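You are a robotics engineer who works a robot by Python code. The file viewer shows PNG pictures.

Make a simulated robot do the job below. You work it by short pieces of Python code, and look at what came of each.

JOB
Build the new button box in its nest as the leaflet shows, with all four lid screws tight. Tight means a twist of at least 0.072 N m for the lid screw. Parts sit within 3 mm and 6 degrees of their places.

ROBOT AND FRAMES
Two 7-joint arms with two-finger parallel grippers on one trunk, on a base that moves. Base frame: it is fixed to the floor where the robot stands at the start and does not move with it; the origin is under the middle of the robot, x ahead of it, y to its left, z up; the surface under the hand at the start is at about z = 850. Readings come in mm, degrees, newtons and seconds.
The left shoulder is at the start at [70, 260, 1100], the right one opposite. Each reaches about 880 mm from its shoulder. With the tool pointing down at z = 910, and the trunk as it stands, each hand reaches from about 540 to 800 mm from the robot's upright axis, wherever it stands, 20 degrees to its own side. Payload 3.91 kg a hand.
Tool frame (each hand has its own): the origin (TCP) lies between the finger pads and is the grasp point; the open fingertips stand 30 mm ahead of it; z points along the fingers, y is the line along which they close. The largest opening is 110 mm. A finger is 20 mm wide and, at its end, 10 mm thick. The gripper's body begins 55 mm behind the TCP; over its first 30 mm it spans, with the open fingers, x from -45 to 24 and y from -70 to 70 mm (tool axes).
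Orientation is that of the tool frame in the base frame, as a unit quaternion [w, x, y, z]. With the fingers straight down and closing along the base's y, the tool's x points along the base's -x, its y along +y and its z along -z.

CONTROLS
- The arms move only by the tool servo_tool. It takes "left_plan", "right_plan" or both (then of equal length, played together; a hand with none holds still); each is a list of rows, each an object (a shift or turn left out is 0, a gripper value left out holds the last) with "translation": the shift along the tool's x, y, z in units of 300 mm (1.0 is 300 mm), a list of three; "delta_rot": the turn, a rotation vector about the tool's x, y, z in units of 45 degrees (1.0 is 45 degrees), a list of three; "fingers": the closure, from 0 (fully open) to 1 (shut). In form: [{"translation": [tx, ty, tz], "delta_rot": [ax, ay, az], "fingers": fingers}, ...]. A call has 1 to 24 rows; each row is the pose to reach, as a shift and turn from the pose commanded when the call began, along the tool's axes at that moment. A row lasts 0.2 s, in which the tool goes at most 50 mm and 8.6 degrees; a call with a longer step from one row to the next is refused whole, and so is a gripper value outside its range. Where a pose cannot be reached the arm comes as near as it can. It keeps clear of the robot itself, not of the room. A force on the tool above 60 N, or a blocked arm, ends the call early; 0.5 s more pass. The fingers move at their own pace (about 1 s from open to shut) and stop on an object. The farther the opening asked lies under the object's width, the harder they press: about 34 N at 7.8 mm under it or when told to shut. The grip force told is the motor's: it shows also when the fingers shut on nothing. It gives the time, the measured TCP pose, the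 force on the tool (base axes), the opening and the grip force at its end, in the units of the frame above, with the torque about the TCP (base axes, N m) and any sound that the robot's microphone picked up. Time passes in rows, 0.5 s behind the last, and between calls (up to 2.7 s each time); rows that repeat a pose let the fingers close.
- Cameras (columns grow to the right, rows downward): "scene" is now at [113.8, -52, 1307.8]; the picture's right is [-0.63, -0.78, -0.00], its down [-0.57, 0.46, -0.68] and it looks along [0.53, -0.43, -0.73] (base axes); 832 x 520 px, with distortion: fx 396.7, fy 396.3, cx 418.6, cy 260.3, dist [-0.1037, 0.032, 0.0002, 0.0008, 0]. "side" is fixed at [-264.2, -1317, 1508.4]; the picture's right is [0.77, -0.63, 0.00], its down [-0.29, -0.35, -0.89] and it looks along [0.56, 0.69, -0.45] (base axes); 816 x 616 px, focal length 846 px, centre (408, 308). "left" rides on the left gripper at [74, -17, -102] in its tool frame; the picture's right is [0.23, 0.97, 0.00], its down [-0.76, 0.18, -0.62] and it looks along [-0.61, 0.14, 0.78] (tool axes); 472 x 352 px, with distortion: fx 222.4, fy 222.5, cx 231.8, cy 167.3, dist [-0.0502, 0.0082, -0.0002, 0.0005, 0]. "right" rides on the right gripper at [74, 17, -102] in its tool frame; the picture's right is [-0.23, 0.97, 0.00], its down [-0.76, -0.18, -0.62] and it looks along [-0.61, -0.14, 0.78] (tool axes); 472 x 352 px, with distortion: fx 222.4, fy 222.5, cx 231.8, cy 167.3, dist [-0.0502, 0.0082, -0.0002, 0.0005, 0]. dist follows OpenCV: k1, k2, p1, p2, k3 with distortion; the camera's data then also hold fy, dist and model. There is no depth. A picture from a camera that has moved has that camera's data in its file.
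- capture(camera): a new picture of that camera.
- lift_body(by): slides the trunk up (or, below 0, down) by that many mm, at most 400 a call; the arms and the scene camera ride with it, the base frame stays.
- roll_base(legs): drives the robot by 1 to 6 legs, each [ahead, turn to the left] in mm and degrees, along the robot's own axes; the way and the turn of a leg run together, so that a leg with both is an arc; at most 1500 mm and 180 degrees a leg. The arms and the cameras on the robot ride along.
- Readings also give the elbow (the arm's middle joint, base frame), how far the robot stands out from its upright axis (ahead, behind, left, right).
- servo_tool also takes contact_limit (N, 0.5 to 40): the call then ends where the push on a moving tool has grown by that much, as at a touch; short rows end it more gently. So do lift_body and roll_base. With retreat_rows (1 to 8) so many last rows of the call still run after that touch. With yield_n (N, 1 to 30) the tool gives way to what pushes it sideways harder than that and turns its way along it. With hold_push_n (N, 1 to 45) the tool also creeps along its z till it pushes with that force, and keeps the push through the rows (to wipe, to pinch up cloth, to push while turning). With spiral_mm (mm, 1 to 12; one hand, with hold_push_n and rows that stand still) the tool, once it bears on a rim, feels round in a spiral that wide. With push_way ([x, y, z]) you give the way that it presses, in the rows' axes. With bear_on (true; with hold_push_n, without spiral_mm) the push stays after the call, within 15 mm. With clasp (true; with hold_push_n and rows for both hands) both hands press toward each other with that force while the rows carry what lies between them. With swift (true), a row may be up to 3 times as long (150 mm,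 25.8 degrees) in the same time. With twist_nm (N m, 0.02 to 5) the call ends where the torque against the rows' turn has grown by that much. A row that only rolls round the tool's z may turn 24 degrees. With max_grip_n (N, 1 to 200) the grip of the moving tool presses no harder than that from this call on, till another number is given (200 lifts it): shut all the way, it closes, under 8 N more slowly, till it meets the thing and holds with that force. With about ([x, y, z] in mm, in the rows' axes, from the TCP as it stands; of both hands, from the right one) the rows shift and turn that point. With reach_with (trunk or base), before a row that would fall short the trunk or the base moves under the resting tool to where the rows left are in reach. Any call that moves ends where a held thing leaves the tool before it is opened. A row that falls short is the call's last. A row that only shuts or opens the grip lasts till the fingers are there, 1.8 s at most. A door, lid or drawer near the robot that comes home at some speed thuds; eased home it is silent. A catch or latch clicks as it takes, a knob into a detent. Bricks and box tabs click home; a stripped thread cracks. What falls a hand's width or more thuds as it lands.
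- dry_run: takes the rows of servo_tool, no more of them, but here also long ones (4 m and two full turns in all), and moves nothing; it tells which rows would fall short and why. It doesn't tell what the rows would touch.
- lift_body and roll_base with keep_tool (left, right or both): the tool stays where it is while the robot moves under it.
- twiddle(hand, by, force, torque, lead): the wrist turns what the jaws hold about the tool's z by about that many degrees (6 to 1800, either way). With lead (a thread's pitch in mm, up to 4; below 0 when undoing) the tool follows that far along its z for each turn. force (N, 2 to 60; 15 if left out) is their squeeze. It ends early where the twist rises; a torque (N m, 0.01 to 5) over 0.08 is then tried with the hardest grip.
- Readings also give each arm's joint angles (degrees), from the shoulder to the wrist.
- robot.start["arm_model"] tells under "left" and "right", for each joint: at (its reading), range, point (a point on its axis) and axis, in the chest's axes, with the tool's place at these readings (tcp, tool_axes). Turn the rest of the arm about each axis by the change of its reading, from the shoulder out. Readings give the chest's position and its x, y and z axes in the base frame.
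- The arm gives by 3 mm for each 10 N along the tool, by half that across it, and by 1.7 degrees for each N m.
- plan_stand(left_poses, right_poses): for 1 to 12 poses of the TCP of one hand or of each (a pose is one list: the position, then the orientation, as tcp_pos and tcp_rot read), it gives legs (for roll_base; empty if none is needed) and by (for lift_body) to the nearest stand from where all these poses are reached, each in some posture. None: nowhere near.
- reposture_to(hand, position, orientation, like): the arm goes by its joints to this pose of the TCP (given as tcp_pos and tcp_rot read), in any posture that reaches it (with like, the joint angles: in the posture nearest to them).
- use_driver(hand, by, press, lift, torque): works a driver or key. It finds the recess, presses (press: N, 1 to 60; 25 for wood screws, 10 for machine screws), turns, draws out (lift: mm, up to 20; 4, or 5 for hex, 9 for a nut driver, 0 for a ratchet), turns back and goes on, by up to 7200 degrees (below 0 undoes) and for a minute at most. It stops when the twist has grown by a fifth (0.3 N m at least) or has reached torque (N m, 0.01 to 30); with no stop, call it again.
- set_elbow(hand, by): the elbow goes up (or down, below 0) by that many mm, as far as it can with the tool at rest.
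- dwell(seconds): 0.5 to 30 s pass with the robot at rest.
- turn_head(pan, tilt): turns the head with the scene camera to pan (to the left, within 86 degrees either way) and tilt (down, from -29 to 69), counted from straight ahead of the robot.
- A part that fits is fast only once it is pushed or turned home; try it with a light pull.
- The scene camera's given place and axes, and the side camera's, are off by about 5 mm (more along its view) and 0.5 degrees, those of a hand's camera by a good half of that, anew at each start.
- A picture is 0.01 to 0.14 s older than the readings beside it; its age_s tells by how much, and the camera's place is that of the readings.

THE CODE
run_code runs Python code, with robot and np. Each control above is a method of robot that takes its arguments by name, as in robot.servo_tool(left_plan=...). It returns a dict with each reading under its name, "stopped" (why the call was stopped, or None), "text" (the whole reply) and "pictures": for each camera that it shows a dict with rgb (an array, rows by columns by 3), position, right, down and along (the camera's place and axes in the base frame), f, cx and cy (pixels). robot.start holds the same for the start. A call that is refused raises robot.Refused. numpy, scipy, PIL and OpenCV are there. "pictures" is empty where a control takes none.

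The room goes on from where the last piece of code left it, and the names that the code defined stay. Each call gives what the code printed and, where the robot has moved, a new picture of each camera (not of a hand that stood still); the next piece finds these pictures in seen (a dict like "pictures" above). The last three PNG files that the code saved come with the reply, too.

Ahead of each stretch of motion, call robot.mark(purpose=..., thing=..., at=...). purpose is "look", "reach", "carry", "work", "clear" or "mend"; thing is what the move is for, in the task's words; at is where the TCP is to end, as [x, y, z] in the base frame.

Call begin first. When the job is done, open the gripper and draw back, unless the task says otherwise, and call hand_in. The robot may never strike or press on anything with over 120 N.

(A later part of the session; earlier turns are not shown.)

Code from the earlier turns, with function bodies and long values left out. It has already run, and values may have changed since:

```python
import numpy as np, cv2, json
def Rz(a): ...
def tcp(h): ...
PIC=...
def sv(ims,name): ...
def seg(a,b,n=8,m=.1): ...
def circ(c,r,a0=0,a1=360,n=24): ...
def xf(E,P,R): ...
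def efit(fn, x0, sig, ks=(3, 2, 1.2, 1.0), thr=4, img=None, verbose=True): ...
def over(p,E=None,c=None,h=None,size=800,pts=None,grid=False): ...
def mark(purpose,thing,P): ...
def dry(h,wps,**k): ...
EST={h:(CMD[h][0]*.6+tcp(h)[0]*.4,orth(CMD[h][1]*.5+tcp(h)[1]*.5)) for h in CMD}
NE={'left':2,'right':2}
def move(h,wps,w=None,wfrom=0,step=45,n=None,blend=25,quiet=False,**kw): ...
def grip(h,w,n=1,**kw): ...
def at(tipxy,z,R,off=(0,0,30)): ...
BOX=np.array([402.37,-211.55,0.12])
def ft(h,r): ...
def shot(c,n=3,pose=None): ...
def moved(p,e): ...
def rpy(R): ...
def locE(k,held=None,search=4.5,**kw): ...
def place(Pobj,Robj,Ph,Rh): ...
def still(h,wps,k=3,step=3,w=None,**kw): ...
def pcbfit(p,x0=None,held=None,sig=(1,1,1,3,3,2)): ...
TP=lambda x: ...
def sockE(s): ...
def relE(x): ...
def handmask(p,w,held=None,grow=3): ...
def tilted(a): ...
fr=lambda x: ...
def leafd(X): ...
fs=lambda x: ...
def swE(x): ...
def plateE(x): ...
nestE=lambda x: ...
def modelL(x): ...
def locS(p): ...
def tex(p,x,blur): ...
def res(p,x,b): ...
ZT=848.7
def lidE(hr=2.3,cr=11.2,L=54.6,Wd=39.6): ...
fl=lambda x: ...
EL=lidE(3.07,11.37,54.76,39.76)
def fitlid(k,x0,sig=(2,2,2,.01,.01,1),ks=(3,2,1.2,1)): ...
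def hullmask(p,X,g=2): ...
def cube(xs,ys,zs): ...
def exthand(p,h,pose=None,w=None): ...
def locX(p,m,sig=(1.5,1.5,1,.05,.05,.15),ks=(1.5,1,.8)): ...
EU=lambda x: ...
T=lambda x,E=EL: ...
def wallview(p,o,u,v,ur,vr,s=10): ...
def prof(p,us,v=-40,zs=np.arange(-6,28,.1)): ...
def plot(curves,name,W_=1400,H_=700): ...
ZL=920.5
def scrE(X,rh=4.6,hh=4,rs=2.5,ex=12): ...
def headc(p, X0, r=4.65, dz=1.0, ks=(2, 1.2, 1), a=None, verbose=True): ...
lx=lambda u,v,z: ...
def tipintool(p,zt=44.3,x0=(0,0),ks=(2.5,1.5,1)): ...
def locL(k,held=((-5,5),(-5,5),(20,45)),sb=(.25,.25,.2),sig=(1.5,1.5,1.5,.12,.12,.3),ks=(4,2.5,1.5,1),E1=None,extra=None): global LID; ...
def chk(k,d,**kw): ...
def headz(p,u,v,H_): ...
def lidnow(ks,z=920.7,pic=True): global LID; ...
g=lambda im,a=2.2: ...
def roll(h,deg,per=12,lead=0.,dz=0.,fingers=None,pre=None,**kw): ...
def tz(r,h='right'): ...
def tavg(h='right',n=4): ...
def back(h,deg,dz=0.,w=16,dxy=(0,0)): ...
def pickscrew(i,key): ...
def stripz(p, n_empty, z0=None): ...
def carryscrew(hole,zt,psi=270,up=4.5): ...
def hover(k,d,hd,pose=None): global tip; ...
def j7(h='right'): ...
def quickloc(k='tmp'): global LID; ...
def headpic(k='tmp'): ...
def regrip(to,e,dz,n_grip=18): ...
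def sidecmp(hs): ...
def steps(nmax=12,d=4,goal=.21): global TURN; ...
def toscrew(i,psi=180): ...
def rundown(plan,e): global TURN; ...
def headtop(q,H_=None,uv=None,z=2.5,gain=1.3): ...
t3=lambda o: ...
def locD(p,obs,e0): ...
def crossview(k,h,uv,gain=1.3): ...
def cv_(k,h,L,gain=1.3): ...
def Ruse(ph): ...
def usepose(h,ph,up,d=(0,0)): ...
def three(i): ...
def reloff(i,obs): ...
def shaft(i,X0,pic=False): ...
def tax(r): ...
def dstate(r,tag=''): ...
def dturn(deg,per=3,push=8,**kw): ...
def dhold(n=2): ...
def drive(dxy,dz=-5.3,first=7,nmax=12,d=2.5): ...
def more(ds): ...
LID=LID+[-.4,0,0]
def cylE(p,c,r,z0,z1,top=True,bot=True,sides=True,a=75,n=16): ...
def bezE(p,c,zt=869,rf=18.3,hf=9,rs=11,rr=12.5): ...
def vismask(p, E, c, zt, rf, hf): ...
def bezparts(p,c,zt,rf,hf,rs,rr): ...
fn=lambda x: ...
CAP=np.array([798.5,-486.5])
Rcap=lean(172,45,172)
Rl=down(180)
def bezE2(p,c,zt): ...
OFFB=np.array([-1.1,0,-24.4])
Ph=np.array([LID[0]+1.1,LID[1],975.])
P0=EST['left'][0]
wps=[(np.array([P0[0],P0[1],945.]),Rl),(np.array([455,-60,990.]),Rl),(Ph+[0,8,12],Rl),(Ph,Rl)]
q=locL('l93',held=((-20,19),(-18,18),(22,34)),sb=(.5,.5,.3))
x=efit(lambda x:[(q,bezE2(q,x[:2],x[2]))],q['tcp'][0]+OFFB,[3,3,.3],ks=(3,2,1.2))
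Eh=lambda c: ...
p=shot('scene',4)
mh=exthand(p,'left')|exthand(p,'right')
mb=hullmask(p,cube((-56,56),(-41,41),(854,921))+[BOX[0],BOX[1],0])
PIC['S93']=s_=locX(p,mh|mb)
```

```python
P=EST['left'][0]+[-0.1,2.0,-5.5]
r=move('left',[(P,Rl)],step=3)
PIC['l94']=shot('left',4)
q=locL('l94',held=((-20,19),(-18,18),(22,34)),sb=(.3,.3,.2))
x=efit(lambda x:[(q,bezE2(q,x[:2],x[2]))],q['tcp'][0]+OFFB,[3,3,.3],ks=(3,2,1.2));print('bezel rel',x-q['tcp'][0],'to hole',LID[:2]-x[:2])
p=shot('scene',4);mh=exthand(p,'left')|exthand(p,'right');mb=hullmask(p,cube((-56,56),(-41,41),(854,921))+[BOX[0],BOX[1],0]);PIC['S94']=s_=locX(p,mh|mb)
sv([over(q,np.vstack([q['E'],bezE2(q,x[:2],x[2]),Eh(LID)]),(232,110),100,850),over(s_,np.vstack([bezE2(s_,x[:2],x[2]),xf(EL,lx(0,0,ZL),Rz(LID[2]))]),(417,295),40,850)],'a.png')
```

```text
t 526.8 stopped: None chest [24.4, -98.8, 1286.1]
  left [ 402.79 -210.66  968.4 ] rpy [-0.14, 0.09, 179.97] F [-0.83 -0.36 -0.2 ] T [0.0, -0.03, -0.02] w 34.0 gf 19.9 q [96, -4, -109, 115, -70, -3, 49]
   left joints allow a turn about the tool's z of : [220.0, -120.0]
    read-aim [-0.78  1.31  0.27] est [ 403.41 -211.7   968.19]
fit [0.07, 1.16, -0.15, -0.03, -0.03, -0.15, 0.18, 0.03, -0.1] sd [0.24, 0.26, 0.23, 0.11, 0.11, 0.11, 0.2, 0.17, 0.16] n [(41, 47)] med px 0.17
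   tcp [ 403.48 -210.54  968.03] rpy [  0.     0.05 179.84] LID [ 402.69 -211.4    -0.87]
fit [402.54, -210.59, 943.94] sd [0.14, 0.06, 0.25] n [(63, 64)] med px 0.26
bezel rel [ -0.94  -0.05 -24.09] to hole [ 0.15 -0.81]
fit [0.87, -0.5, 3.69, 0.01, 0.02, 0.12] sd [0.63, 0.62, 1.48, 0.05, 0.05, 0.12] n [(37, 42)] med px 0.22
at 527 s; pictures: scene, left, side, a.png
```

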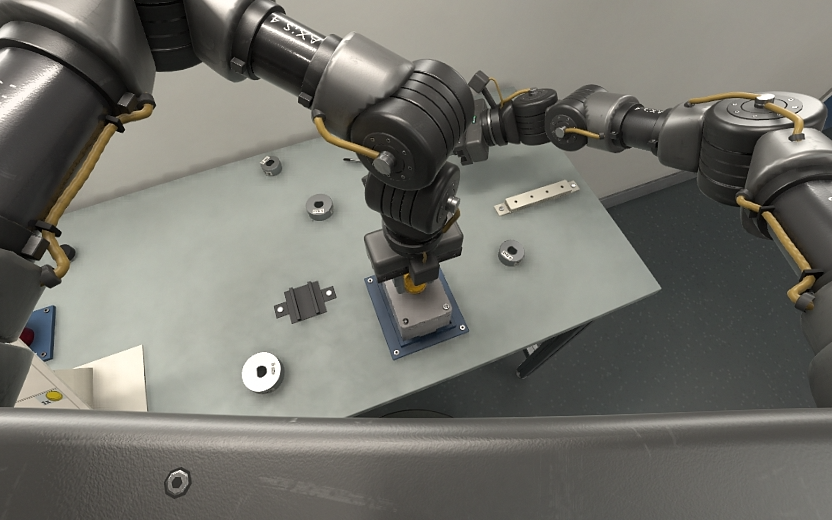

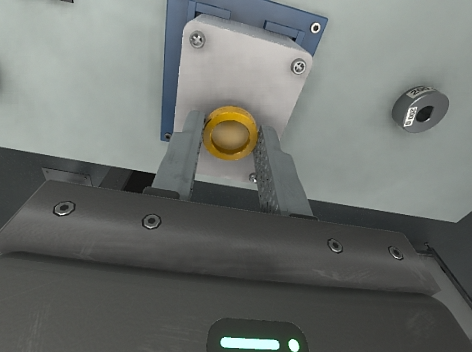

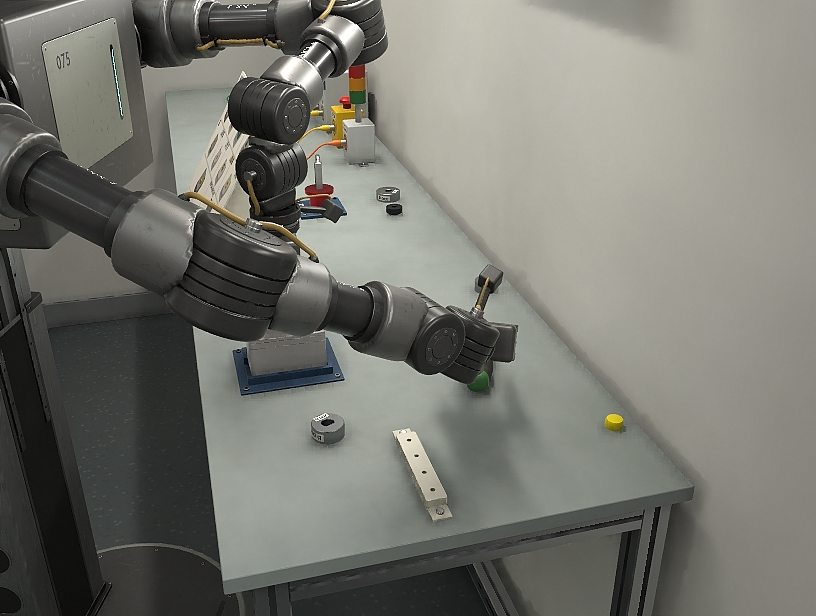

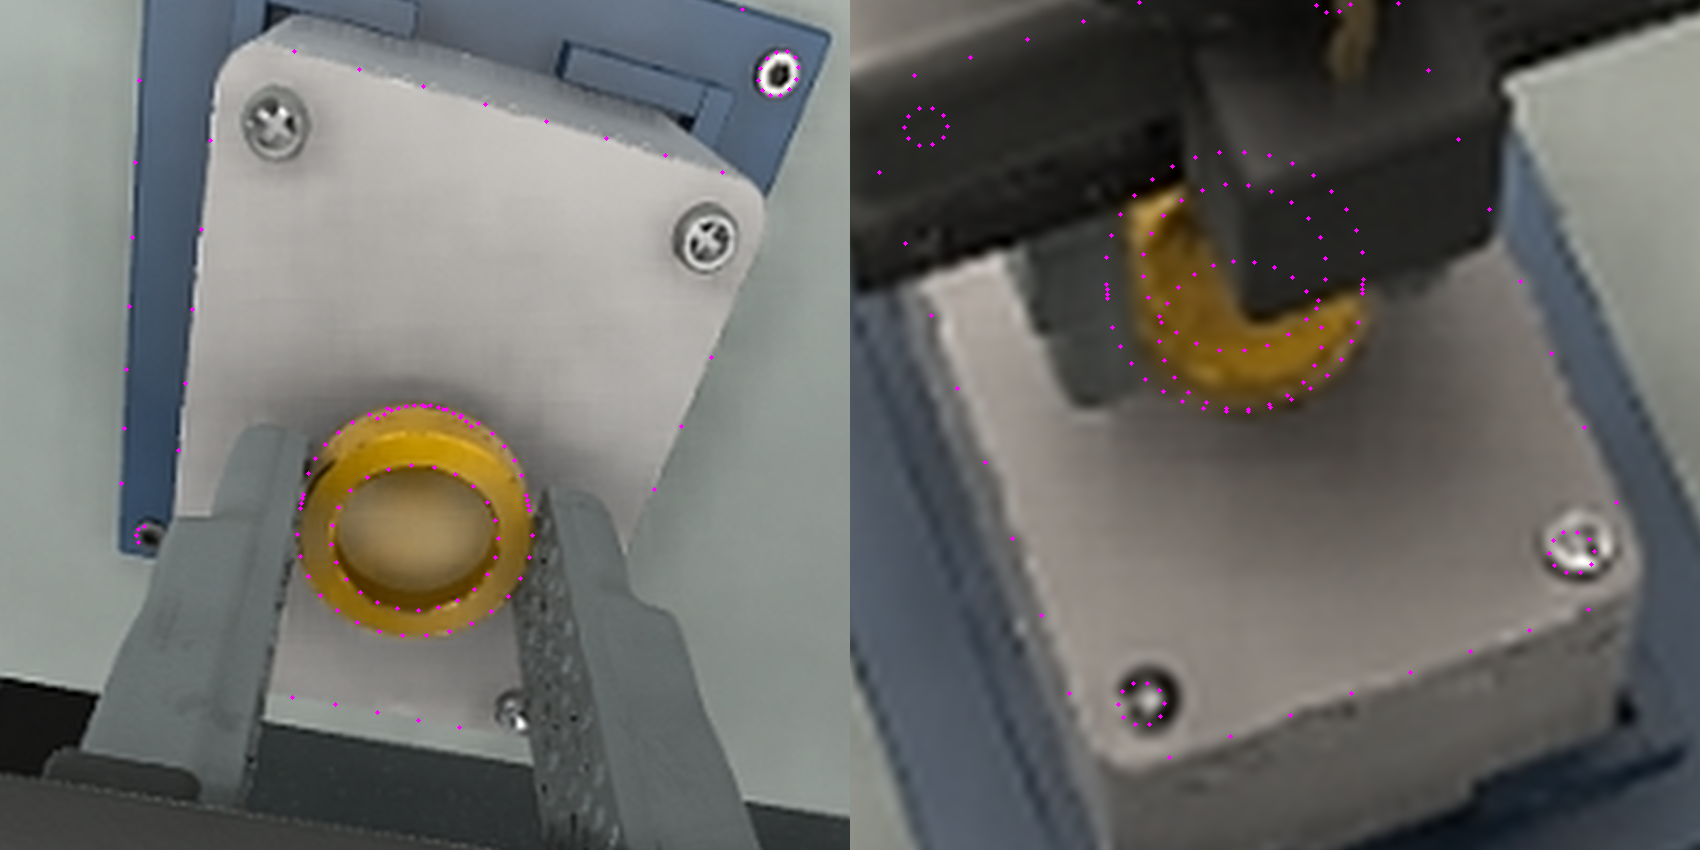

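```python
P=EST['left'][0]+[0.1,-0.3,-16.5]
r=move('left',[(EST['left'][0]+[0.1,-0.3,-2.5],Rl),(P,Rl)],step=2,blend=1,contact_limit=4)
ft('left',r)
PIC['l95']=shot('left',4)
q=locL('l95',held=((-20,19),(-18,18),(22,34)),sb=(.3,.3,.2))
x=efit(lambda x:[(q,bezE2(q,x[:2],x[2]))],q['tcp'][0]+OFFB,[3,3,.3],ks=(3,2,1.2));print('bezel rel',x-q['tcp'][0],'to hole',LID[:2]-x[:2])
sv([over(q,np.vstack([q['E'],bezE2(q,x[:2],x[2])]),(232,110),100,850)],'a.png')
```

```text
t 529.6 stopped: stopped in row 10 (left hand): the force on the tool changed by as much as was asked; the commanded pose now lies on the row's line, as far along as the tool got chest [24.4, -98.8, 1286.0]
  left [ 402.48 -211.45  953.1 ] rpy [-0.14, 0.09, -179.67] F [ 0.29 -0.42 -2.9 ] T [0.01, 0.0, -0.01] w 34.0 gf 20.2 q [94, -4, -110, 114, -70, -4, 48]
   left joints allow a turn about the tool's z of : [220.0, -120.0]
   heard : snap
   stopped in row 10 (left hand) : the force on the tool changed by as much as was asked; the commanded pose now lies on the row's line, as far along as the tool got
    read-aim [-1.1  -0.6   1.57] est [ 402.48 -211.45  953.1 ]
   F [ 0.29 -0.42 -2.9 ] T(Nmm) [  9.18   3.97 -10.  ] contact at (n,t) from TCP ~ [ 1.37 -3.16]
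fit [-0.48, 0.31, -1.38, 0.05, -1.24, -0.07, -0.67, 0.33, 0.3] sd [0.37, 0.27, 0.2, 0.13, 0.19, 0.11, 0.3, 0.21, 0.17] n [(44, 49)] med px 0.17
   tcp [ 402.   -211.13  951.72] rpy [  -0.18    1.33 -179.74] LID [ 402.02 -211.07   -0.57]
fit [401.47, -211.1, 927.27] sd [0.11, 0.06, 0.2] n [(63, 64)] med px 0.19
bezel rel [ -0.53   0.03 -24.44] to hole [0.55 0.04]
at 530 s; pictures: scene, left, side, a.png
```

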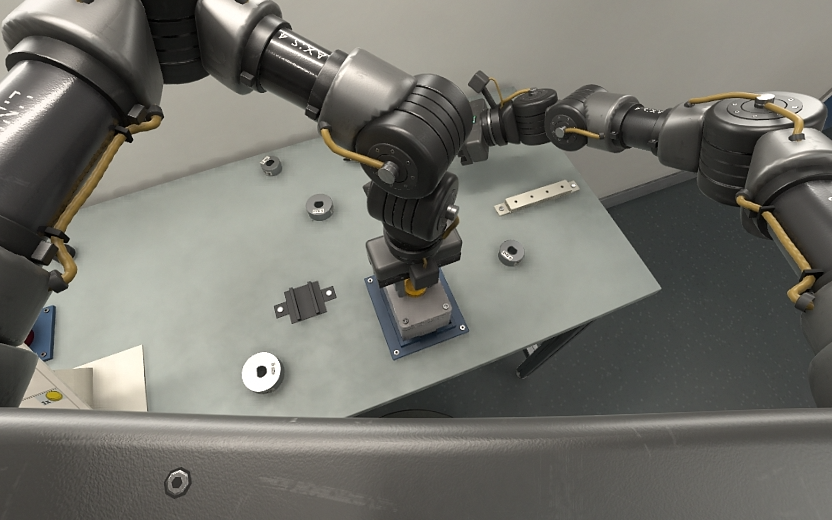

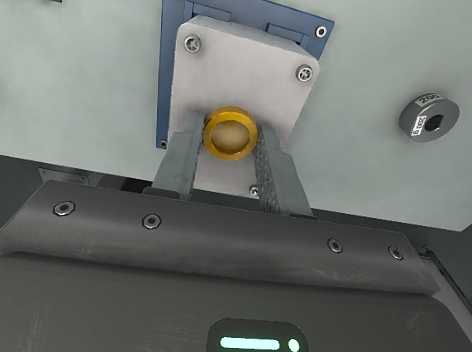

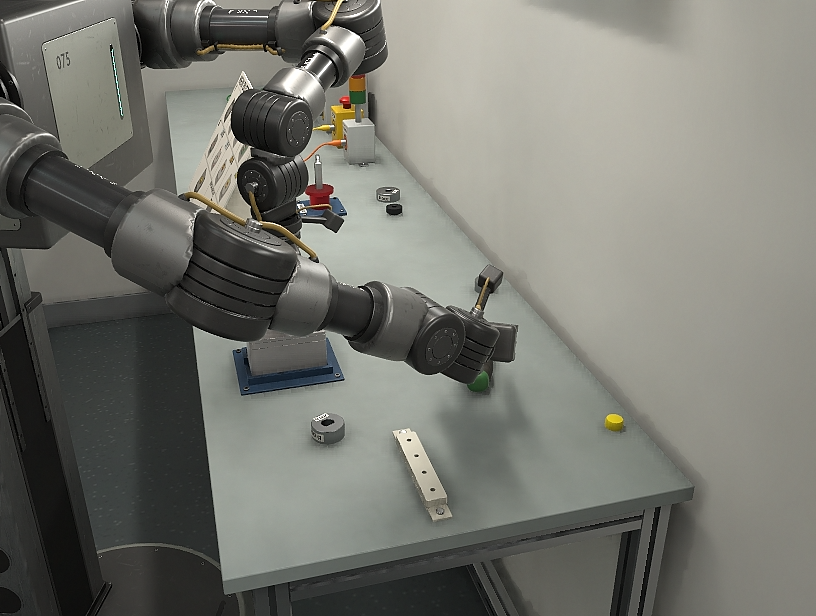

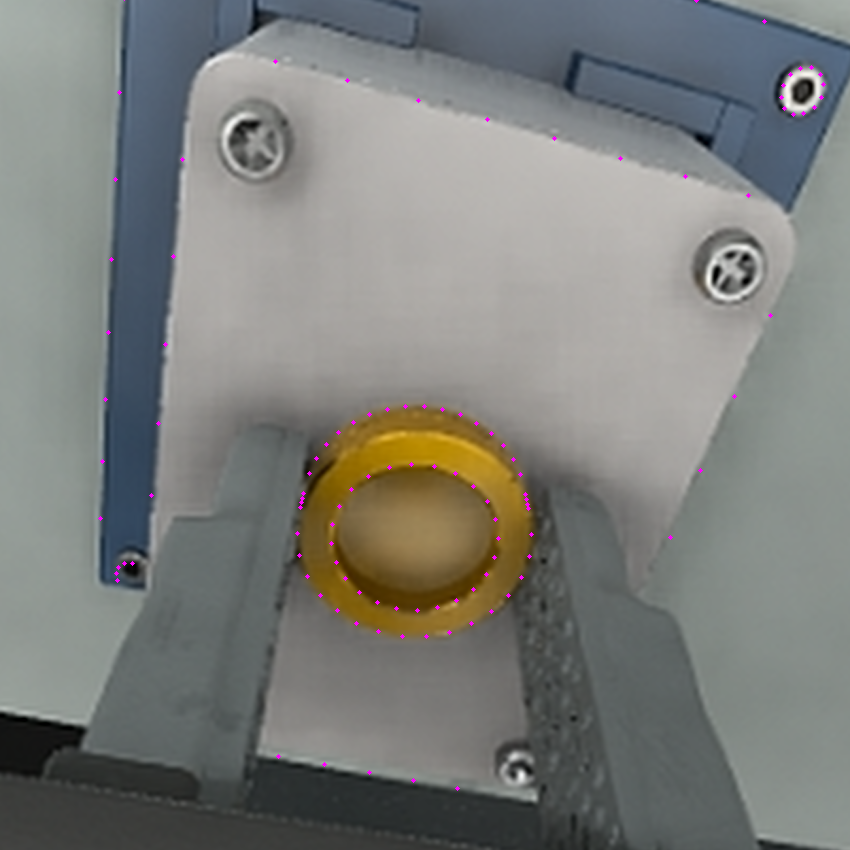

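```python
P=EST['left'][0]+[0,0,-6]
mark('work','bezel',EST['left'][0]+[0,0,-2])
r=move('left',[(P,EST['left'][1])],step=1.5,contact_limit=12)
ft('left',r)
PIC['l96']=shot('left',4)
q=locL('l96',held=((-20,19),(-18,18),(22,34)),sb=(.6,.6,.3))
x=efit(lambda x:[(q,bezE2(q,x[:2],x[2]))],q['tcp'][0]+OFFB,[3,3,.3],ks=(3,2,1.2));print('bezel rel',x-q['tcp'][0],'to hole',LID[:2]-x[:2])
sv([over(q,np.vstack([q['E'],bezE2(q,x[:2],x[2])]),(232,110),100,850)],'a.png')
```

```text
t 531.3 stopped: stopped in row 5 (left hand): the force on the tool changed by as much as was asked; the commanded pose now lies on the row's line, as far along as the tool got chest [24.4, -98.5, 1286.0]
  left [ 401.99 -211.33  952.9 ] rpy [-0.02, 0.11, -179.67] F [ 0.39  0.61 -0.3 ] T [-0.04, 0.03, -0.03] w 34.0 gf 20.3 q [94, -4, -110, 114, -70, -4, 48]
   left joints allow a turn about the tool's z of : [220.0, -120.0]
   stopped in row 5 (left hand) : the force on the tool changed by as much as was asked; the commanded pose now lies on the row's line, as far along as the tool got
    read-aim [-0.01 -0.2   7.18] est [ 401.99 -211.33  952.9 ]
   F [ 0.39  0.61 -0.3 ] T(Nmm) [-48.62  11.65 -30.  ] contact at (n,t) from TCP ~ [ 38.82 162.08]
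fit [-0.22, 0.39, -1.36, -0.01, -1.04, -0.11, -0.29, 0.0, -0.03] sd [0.38, 0.24, 0.22, 0.11, 0.2, 0.11, 0.3, 0.21, 0.16] n [(44, 47)] med px 0.19
   tcp [ 401.77 -210.94  951.54] rpy [  -0.01    1.15 -179.78] LID [ 401.74 -211.06   -0.6 ]
fit [401.16, -210.99, 927.11] sd [0.11, 0.06, 0.2] n [(62, 64)] med px 0.2
bezel rel [ -0.61  -0.05 -24.43] to hole [ 0.57 -0.07]
at 531 s; pictures: scene, side, a.png
```

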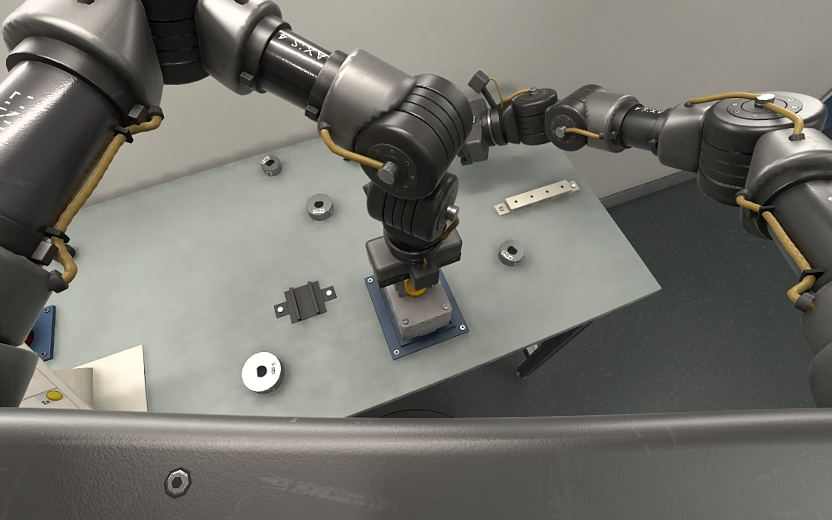

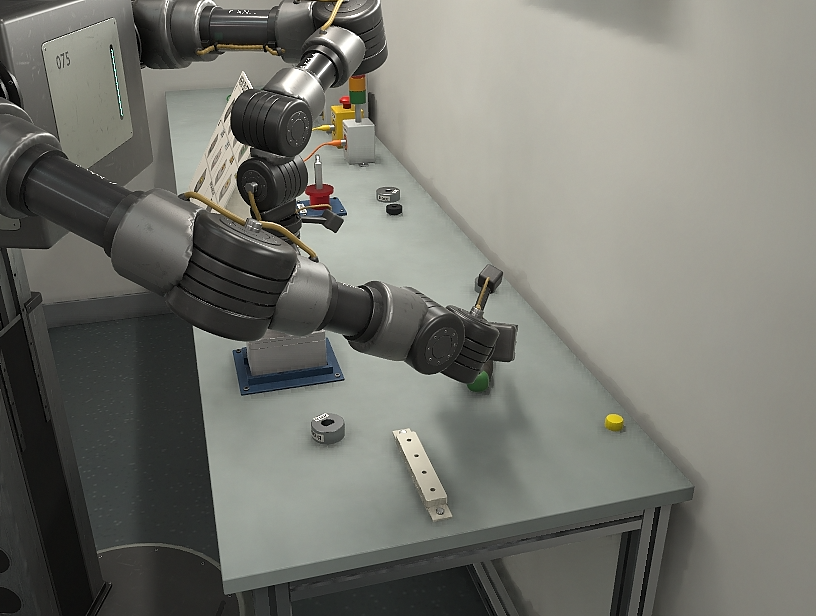

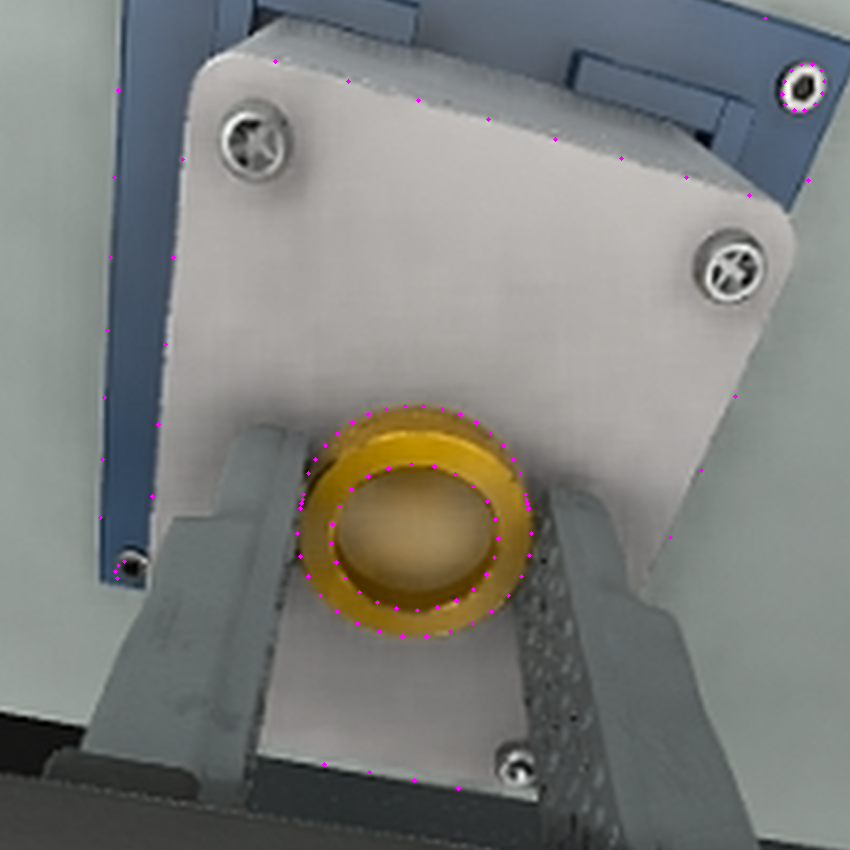

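```python
EST['left']=tcp('left');NE['left']=1
P0=EST['left'][0];Pk=np.array([445,-10,1005.])
mark('clear','bezel',Pk)
r=grip('left',48)
r=move('left',[(P0+[0,0,45],Rl),(Pk,Rl)],step=40,blend=25)
xl=lidnow(('S97','D97'),pic=False)
s_=PIC['S97']
x=efit(lambda x:[(s_,bezE2(s_,x[:2],x[2]))],np.r_[LID[:2],929],[.3,.3,2],ks=(2,1.2,1));print(x)
sv([over(s_,None,(415,295),50,850),over(s_,np.vstack([bezE2(s_,x[:2],x[2]),xf(EL,lx(0,0,ZL),Rz(LID[2]))]),(415,295),50,850)],'a.png')
```

```text
t 532.1 stopped: None chest [24.4, -98.6, 1286.1]
  left [ 403.31 -210.11  952.  ] rpy [-0.02, 0.11, -179.67] F [ 0.17 -0.14  0.2 ] T [0.0, 0.02, -0.02] w 48.4 gf 0.0 q [94, -4, -110, 114, -70, -5, 48]
   left_mean force : [0.03, 0.05, 0.22]
   right_mean force : [0.13, -0.14, -0.13]
   left joints allow a turn about the tool's z of : [220.0, -120.0]
t 534.2 stopped: None chest [22.3, -99.9, 1287.2]
  left [ 445.49   -9.45 1004.8 ] rpy [0.09, 0.14, 179.97] F [-0.8  -0.67 -0.4 ] T [-0.01, -0.01, 0.0] w 48.4 gf 0.0 q [120, 15, -143, 144, -40, -12, 40]
   left joints allow a turn about the tool's z of : [210.0, -130.0]
    read-aim [ 0.49  0.55 -0.2 ] est [ 445.25   -9.73 1004.9 ]
fit [0.78, -0.57, 1.25, 0.01, 0.0, -0.02] sd [0.57, 0.58, 0.83, 0.05, 0.05, 0.08] n [(58, 61)] med px 0.14
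fit [402.53, -211.25, 920.5, -0.13, -0.28, 179.69] sd [0.18, 0.12, 0.34, 0.38, 0.25, 0.22] n [(42, 55), (8, 53)] med px 0.13
LID [ 402.53 -211.25   -0.31] top 920.5
fit [402.58, -211.11, 929.55] sd [0.27, 0.13, 0.65] n [(64, 64)] med px 0.1
[ 402.58 -211.11  929.55]
at 534 s; pictures: scene, left, side, a.png
```

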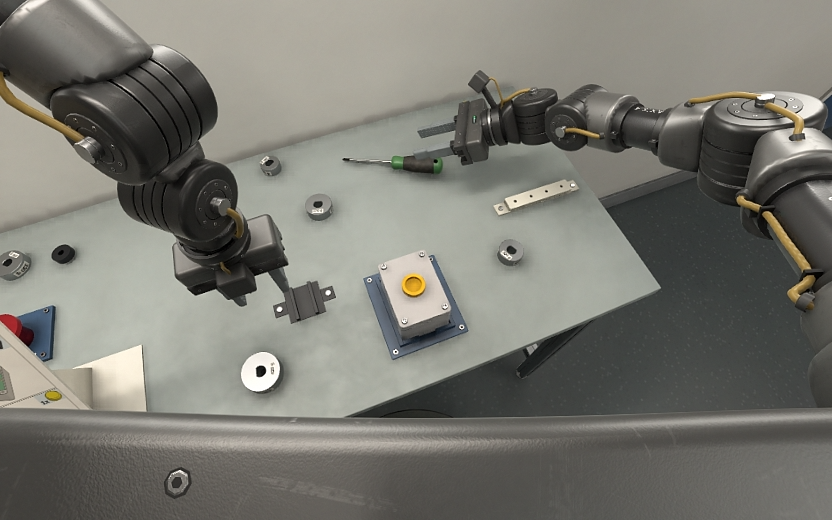

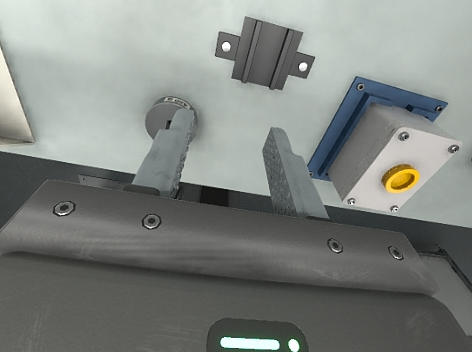

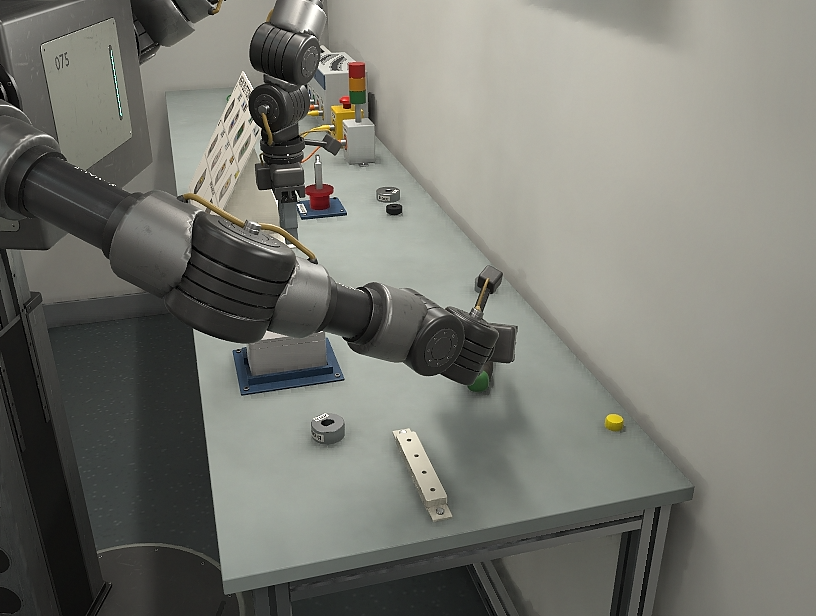

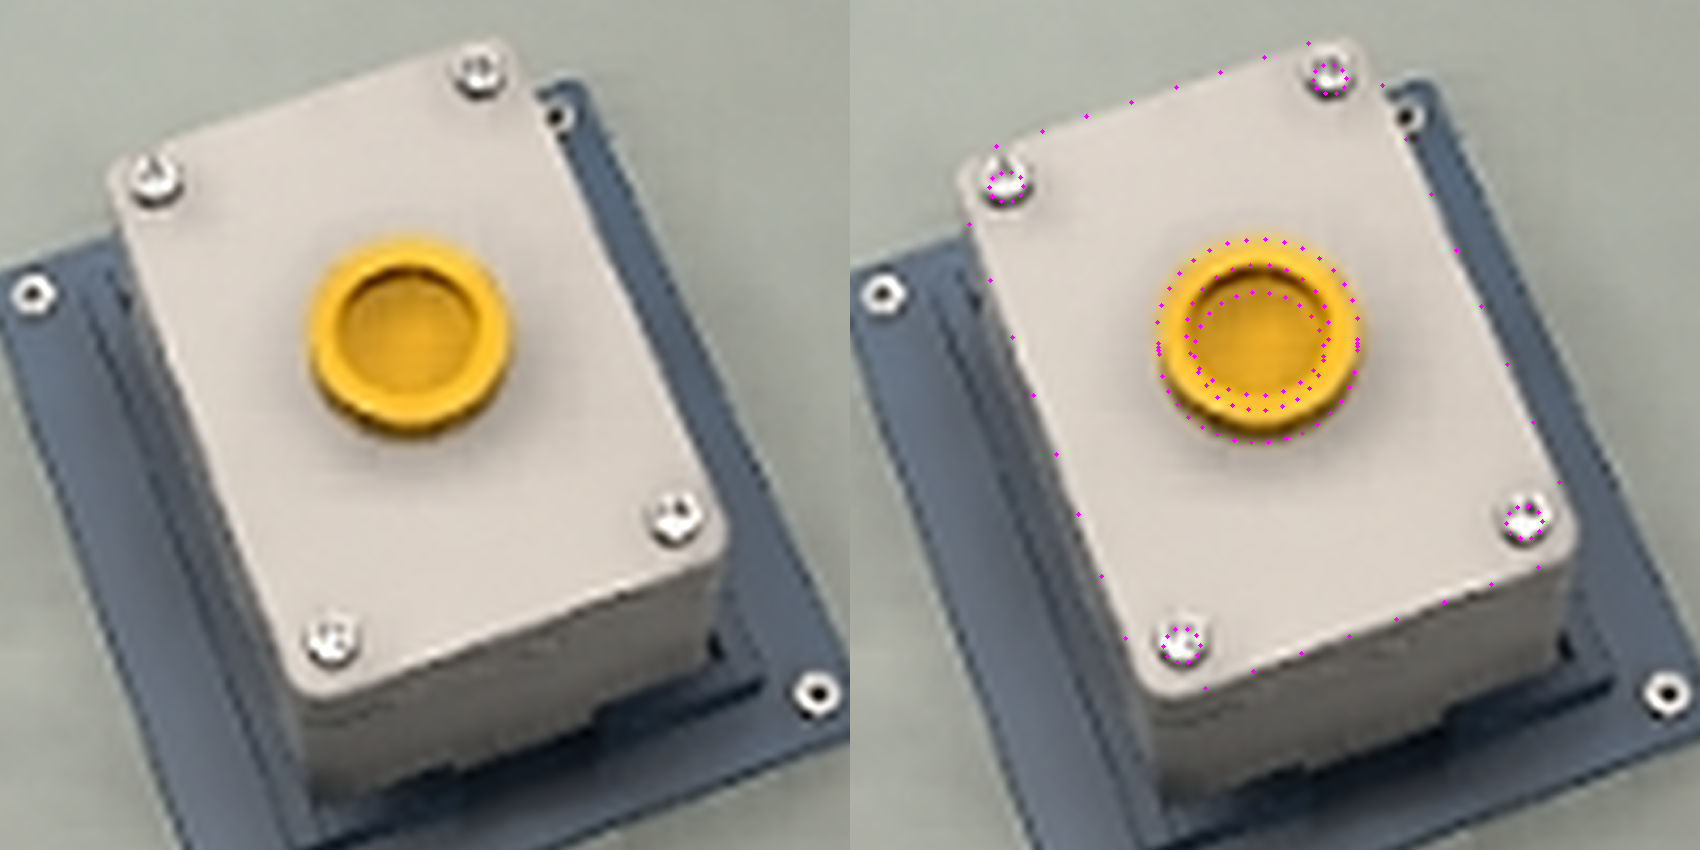

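```python
q=PIC['l94'];c=np.array([402.54,-210.59])
xd=efit(lambda x:[(q,circ([c[0],c[1],x[0]],12.4,130,230,16))],[939.5],[3],ks=(3,2,1.2));print('recess depth',943.94-xd[0])
EST['right']=tcp('right');NE['right']=1
Pc=at(CAP,855,Rcap,(-10,0,31))
mark('reach','cap',Pc)
wps=[(Pc+[-45,15,52],Rcap),(Pc+[-8,1,24],Rcap)]
dry('right',wps)
r=move('right',wps,w=38,step=35,blend=25)
PIC['r98']=shot('right',4);p=PIC['r98']
capE=lambda p,x,rr=11.9,h=12:cylE(p,x[:2],rr,x[2]-h,x[2])
sv([over(p,capE(p,np.r_[CAP,860.7]),h=60,size=800),over(shot('left',4),None,(400,178),40,800)],'a.png')
```

```text
fit [938.57] sd [0.11] n [(16, 16)] med px 0.12
recess depth 5.370916578345259
right sim(ok,margin,leaf,j7) [(True, 41, 712, -112), (True, 46, 715, -107), (True, 47, 716, -100), (True, 46, 715, -93), (True, 42, 706, -84), (True, 33, 717, -85)] (True, 29, 708, -89) allok True minleaf 702 [ 70.   6. -87.  34. -28. -18. -89.]
12 every row is in reach
t 537.6 stopped: None chest [24.9, -100.0, 1287.2]
  right [ 776.58 -479.96  907.2 ] rpy [-0.3, 44.6, 171.81] F [ 0.7  -0.35  0.8 ] T [-0.01, -0.01, 0.01] w 37.8 gf 0.0 q [74, 5, -98, 35, -27, -14, -78]
   right joints allow a turn about the tool's z of : [290.0, -130.0]
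    read-aim [ 0.79  3.48 -0.79] est [ 776.19 -481.69  907.6 ]
at 538 s; pictures: scene, right, side, a.png
```

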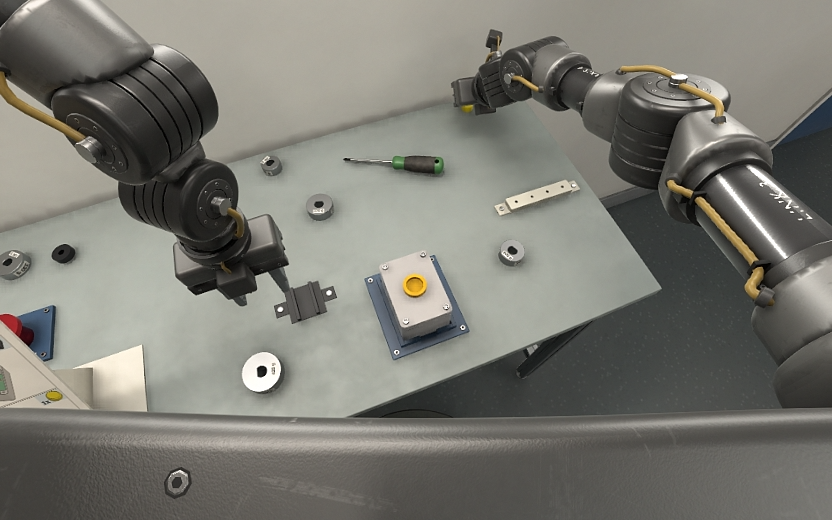

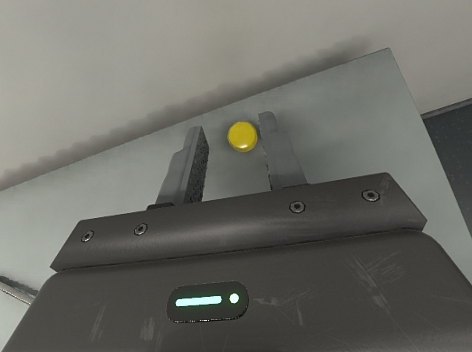

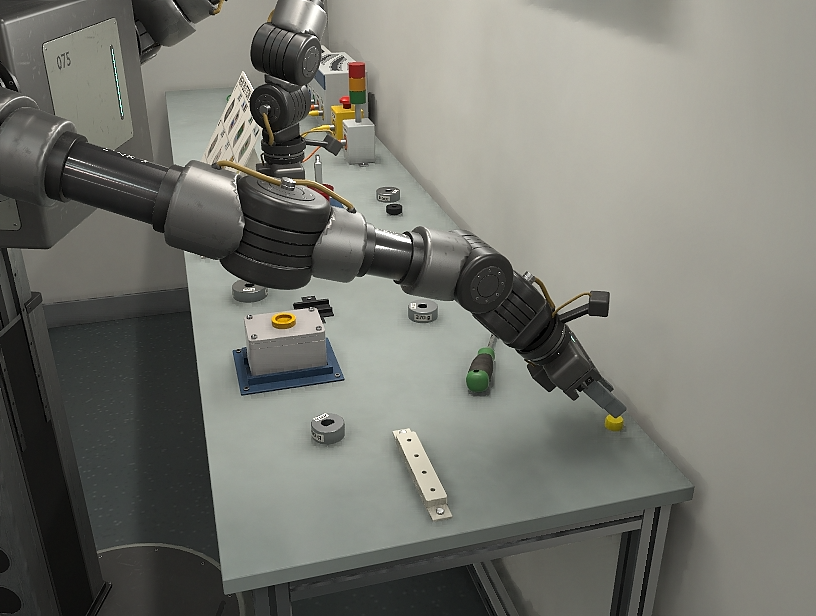

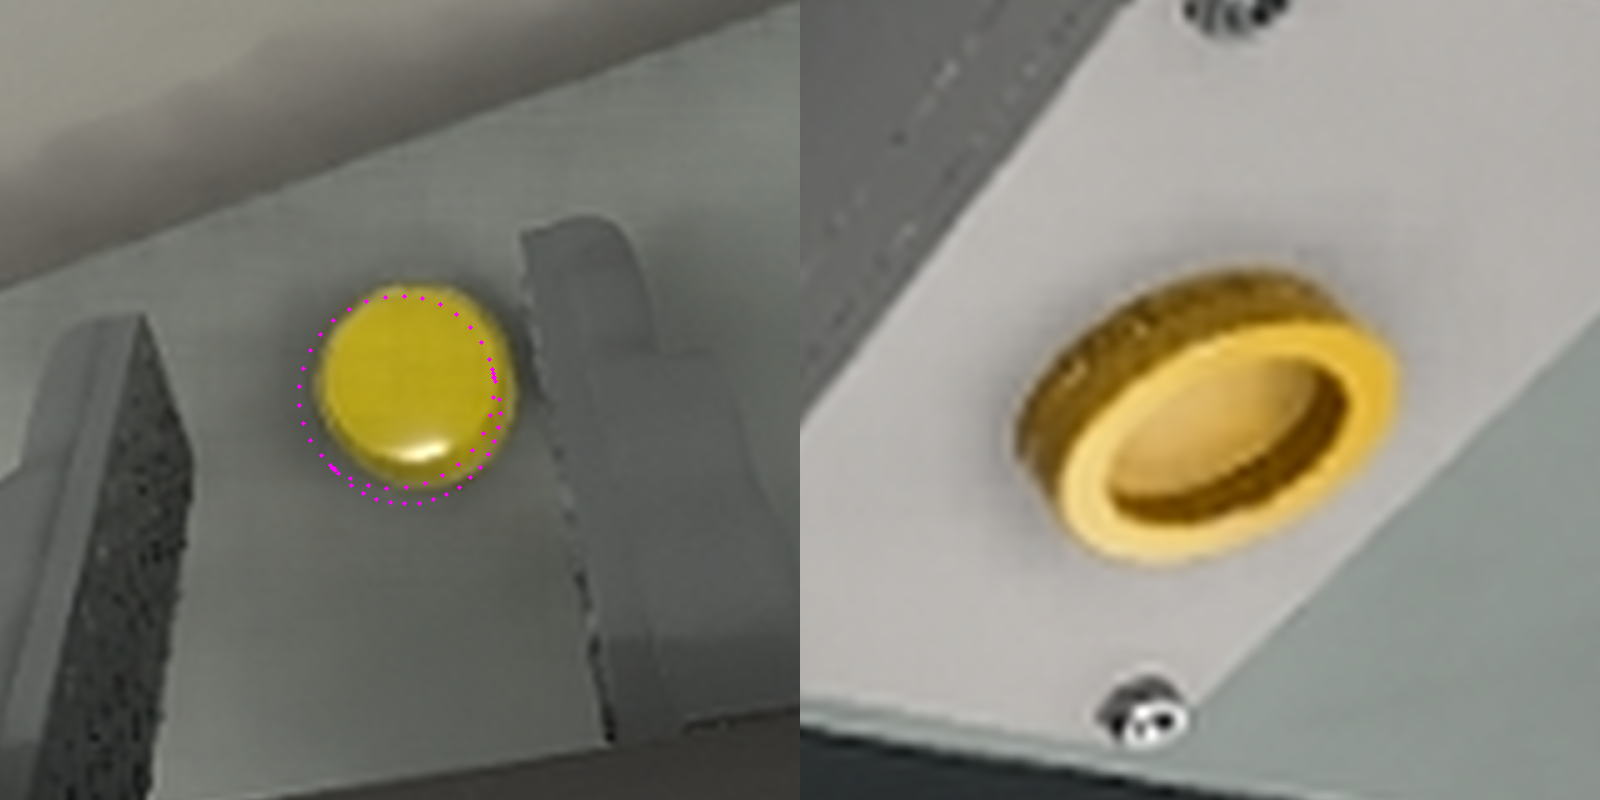

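```python
p=PIC['r98']
def capE(p,x,rr=11.9,h=12): return cylE(p,x[:2],rr,x[2]-h+.5,x[2]-1.5,top='far',sides=False,n=20)
x=efit(lambda x:[(p,capE(p,x[:3],x[3]))],[799.5,-489,860.7,11.9],[3,3,.1,1],ks=(3,2,1.2));xcap=x
print('tcp',p['tcp'][0],rpy(p['tcp'][1]))
q=dict(PIC['D10']);q['rgb']=shot('side',4)['rgb'];PIC['D98']=q
def fingE(P,R,w,zt=30):
    E=[]
    for s in (-1,1):
        for y in (w/2,w/2+10):
            pts=[(-10,s*y,0),(-10,s*y,zt),(10,s*y,zt),(10,s*y,0)]
            for a,b in zip(pts[:-1],pts[1:]): E.append(seg(a,b,8,0))
    return xf(np.vstack(E),P,R)
Pr,Rr=p['tcp'];Padj=Pr+np.r_[CAP-x[:2],0]
sv([over(p,capE(p,x[:3],x[3]),h=30,size=600),g(over(q,np.vstack([fingE(Padj,Rr,37.8),cylE(q,CAP,11.7,ZT,860.7)]),(612,410),28,600),1.3),g(over(q,None,(612,410),28,600,grid=True),1.6)],'a.png')
sv([over(q,None,(284,322),22,700),over(q,np.vstack([bezE2(q,LID[:2],929.3)]),(284,322),22,700)],'b.png')
```

```text
fit [799.56, -489.0, 860.7, 11.68] sd [0.07, 0.08, 0.1, 0.05] n [(40, 40)] med px 0.13
tcp [ 776.19 -481.69  907.6 ] [ -0.15  44.8  171.9 ]
at 538 s; pictures: a.png, b.png
```

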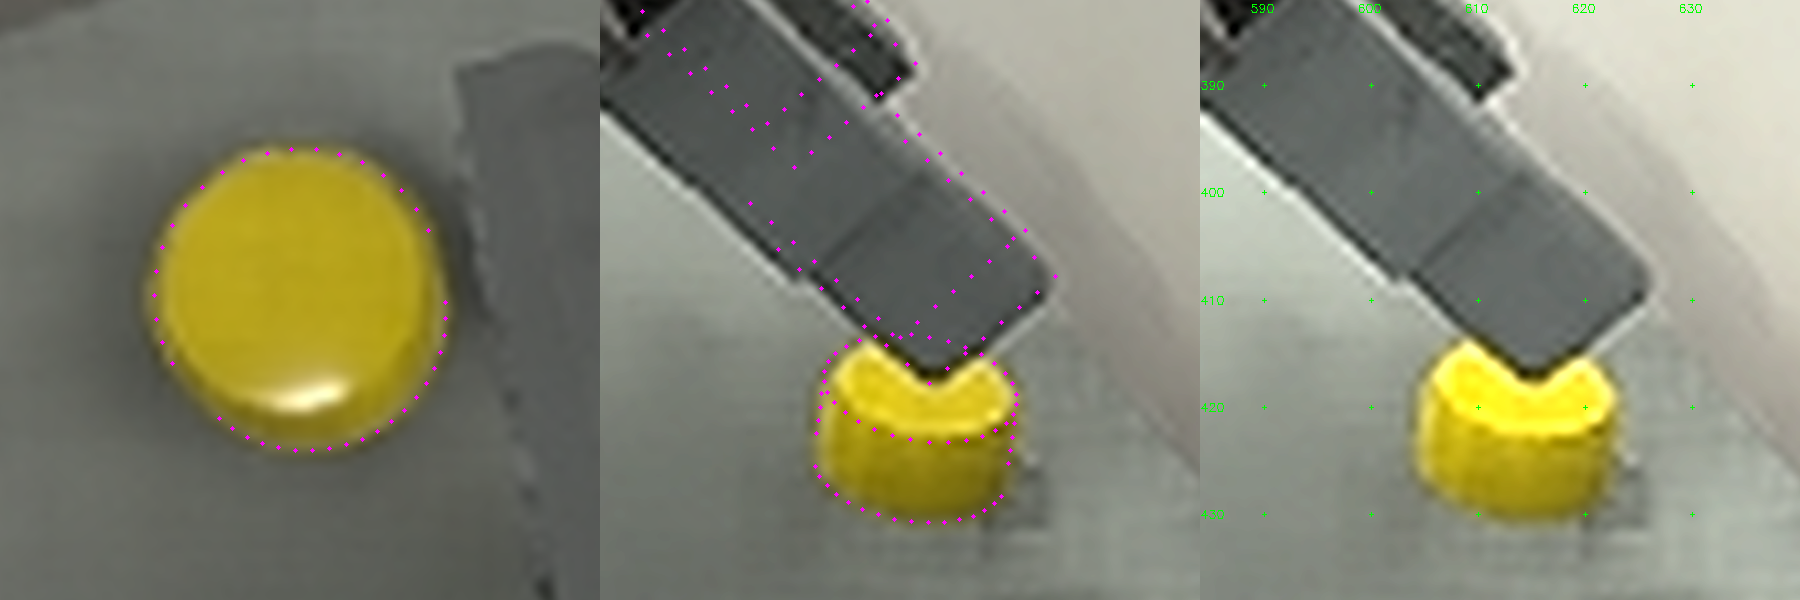

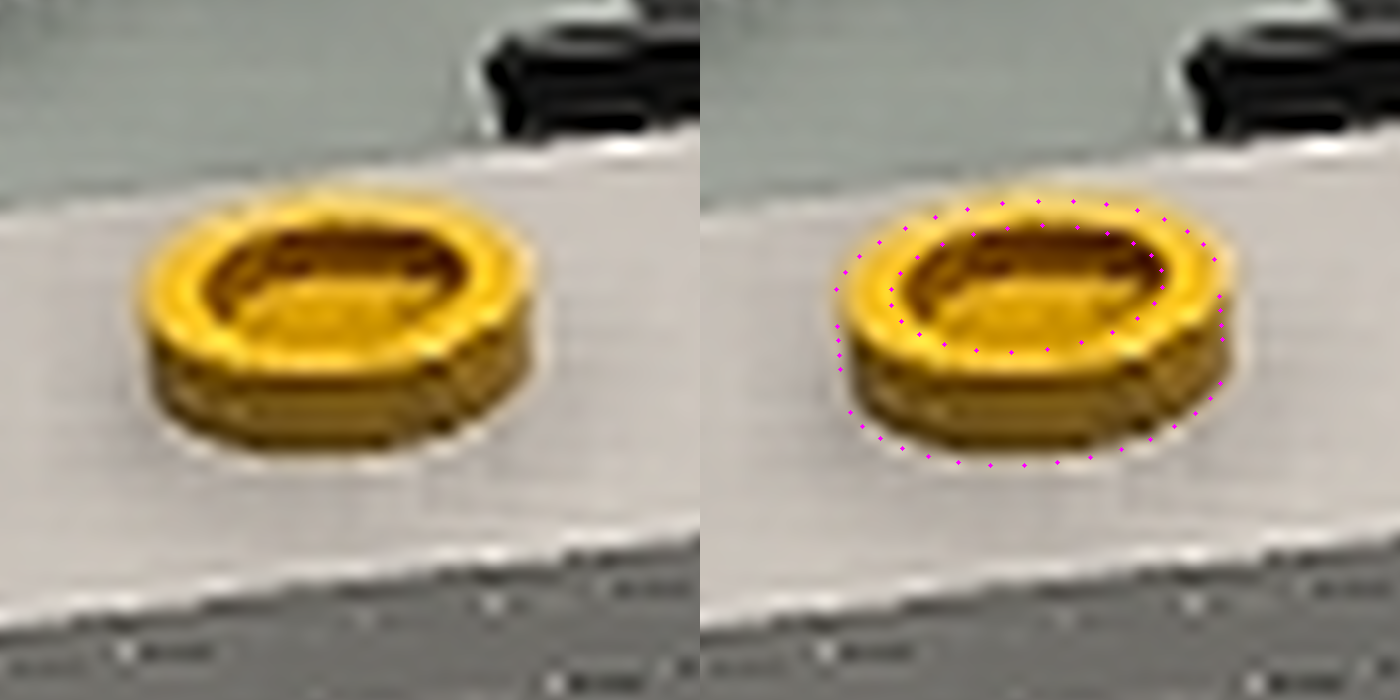

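```python
Pc=at(xcap[:2],854.2,Rcap,(-10,0,30))
r=move('right',[(Pc+[-1.5,1,8],Rcap),(Pc,Rcap)],step=10,blend=5)
PIC['r99']=p=shot('right',4)
x=efit(lambda x:[(p,capE(p,x[:3],11.68))],xcap[:3],[3,3,1],ks=(3,2,1.2));xcap2=x
Pr,Rr=p['tcp'];print('tcp',Pr,rpy(Rr),'corner',Pr+Rr@[-10,0,30])
q=dict(PIC['D10']);q['rgb']=shot('side',4)['rgb'];PIC['D99']=q
Padj=Pr+np.r_[CAP-x[:2],0]
sv([over(p,capE(p,x[:3],11.68),h=40,size=600),g(over(q,np.vstack([fingE(Padj,Rr,37.8),cylE(q,CAP,11.7,ZT,860.7)]),(612,420),28,600),1.3),g(over(q,None,(612,420),28,600,grid=True),1.6)],'a.png')
```

```text
t 538.9 stopped: None chest [24.6, -100.5, 1285.3]
  right [ 784.94 -485.93  882.8 ] rpy [0.23, 44.98, 172.12] F [0.25 0.43 1.  ] T [0.0, 0.02, -0.03] w 37.8 gf 0.0 q [71, -6, -117, 12, -22, 4, -67]
   right joints allow a turn about the tool's z of : [320.0, -130.0]
    read-aim [-0.61  1.1   0.32] est [ 785.35 -486.66  882.59]
fit [800.09, -487.56, 859.0] sd [0.18, 0.11, 0.75] n [(36, 40)] med px 0.31
tcp [ 785.35 -486.66  882.59] [  0.08  44.99 172.04] corner [ 799.35 -488.66  854.3 ]
at 539 s; pictures: scene, right, side, a.png
```

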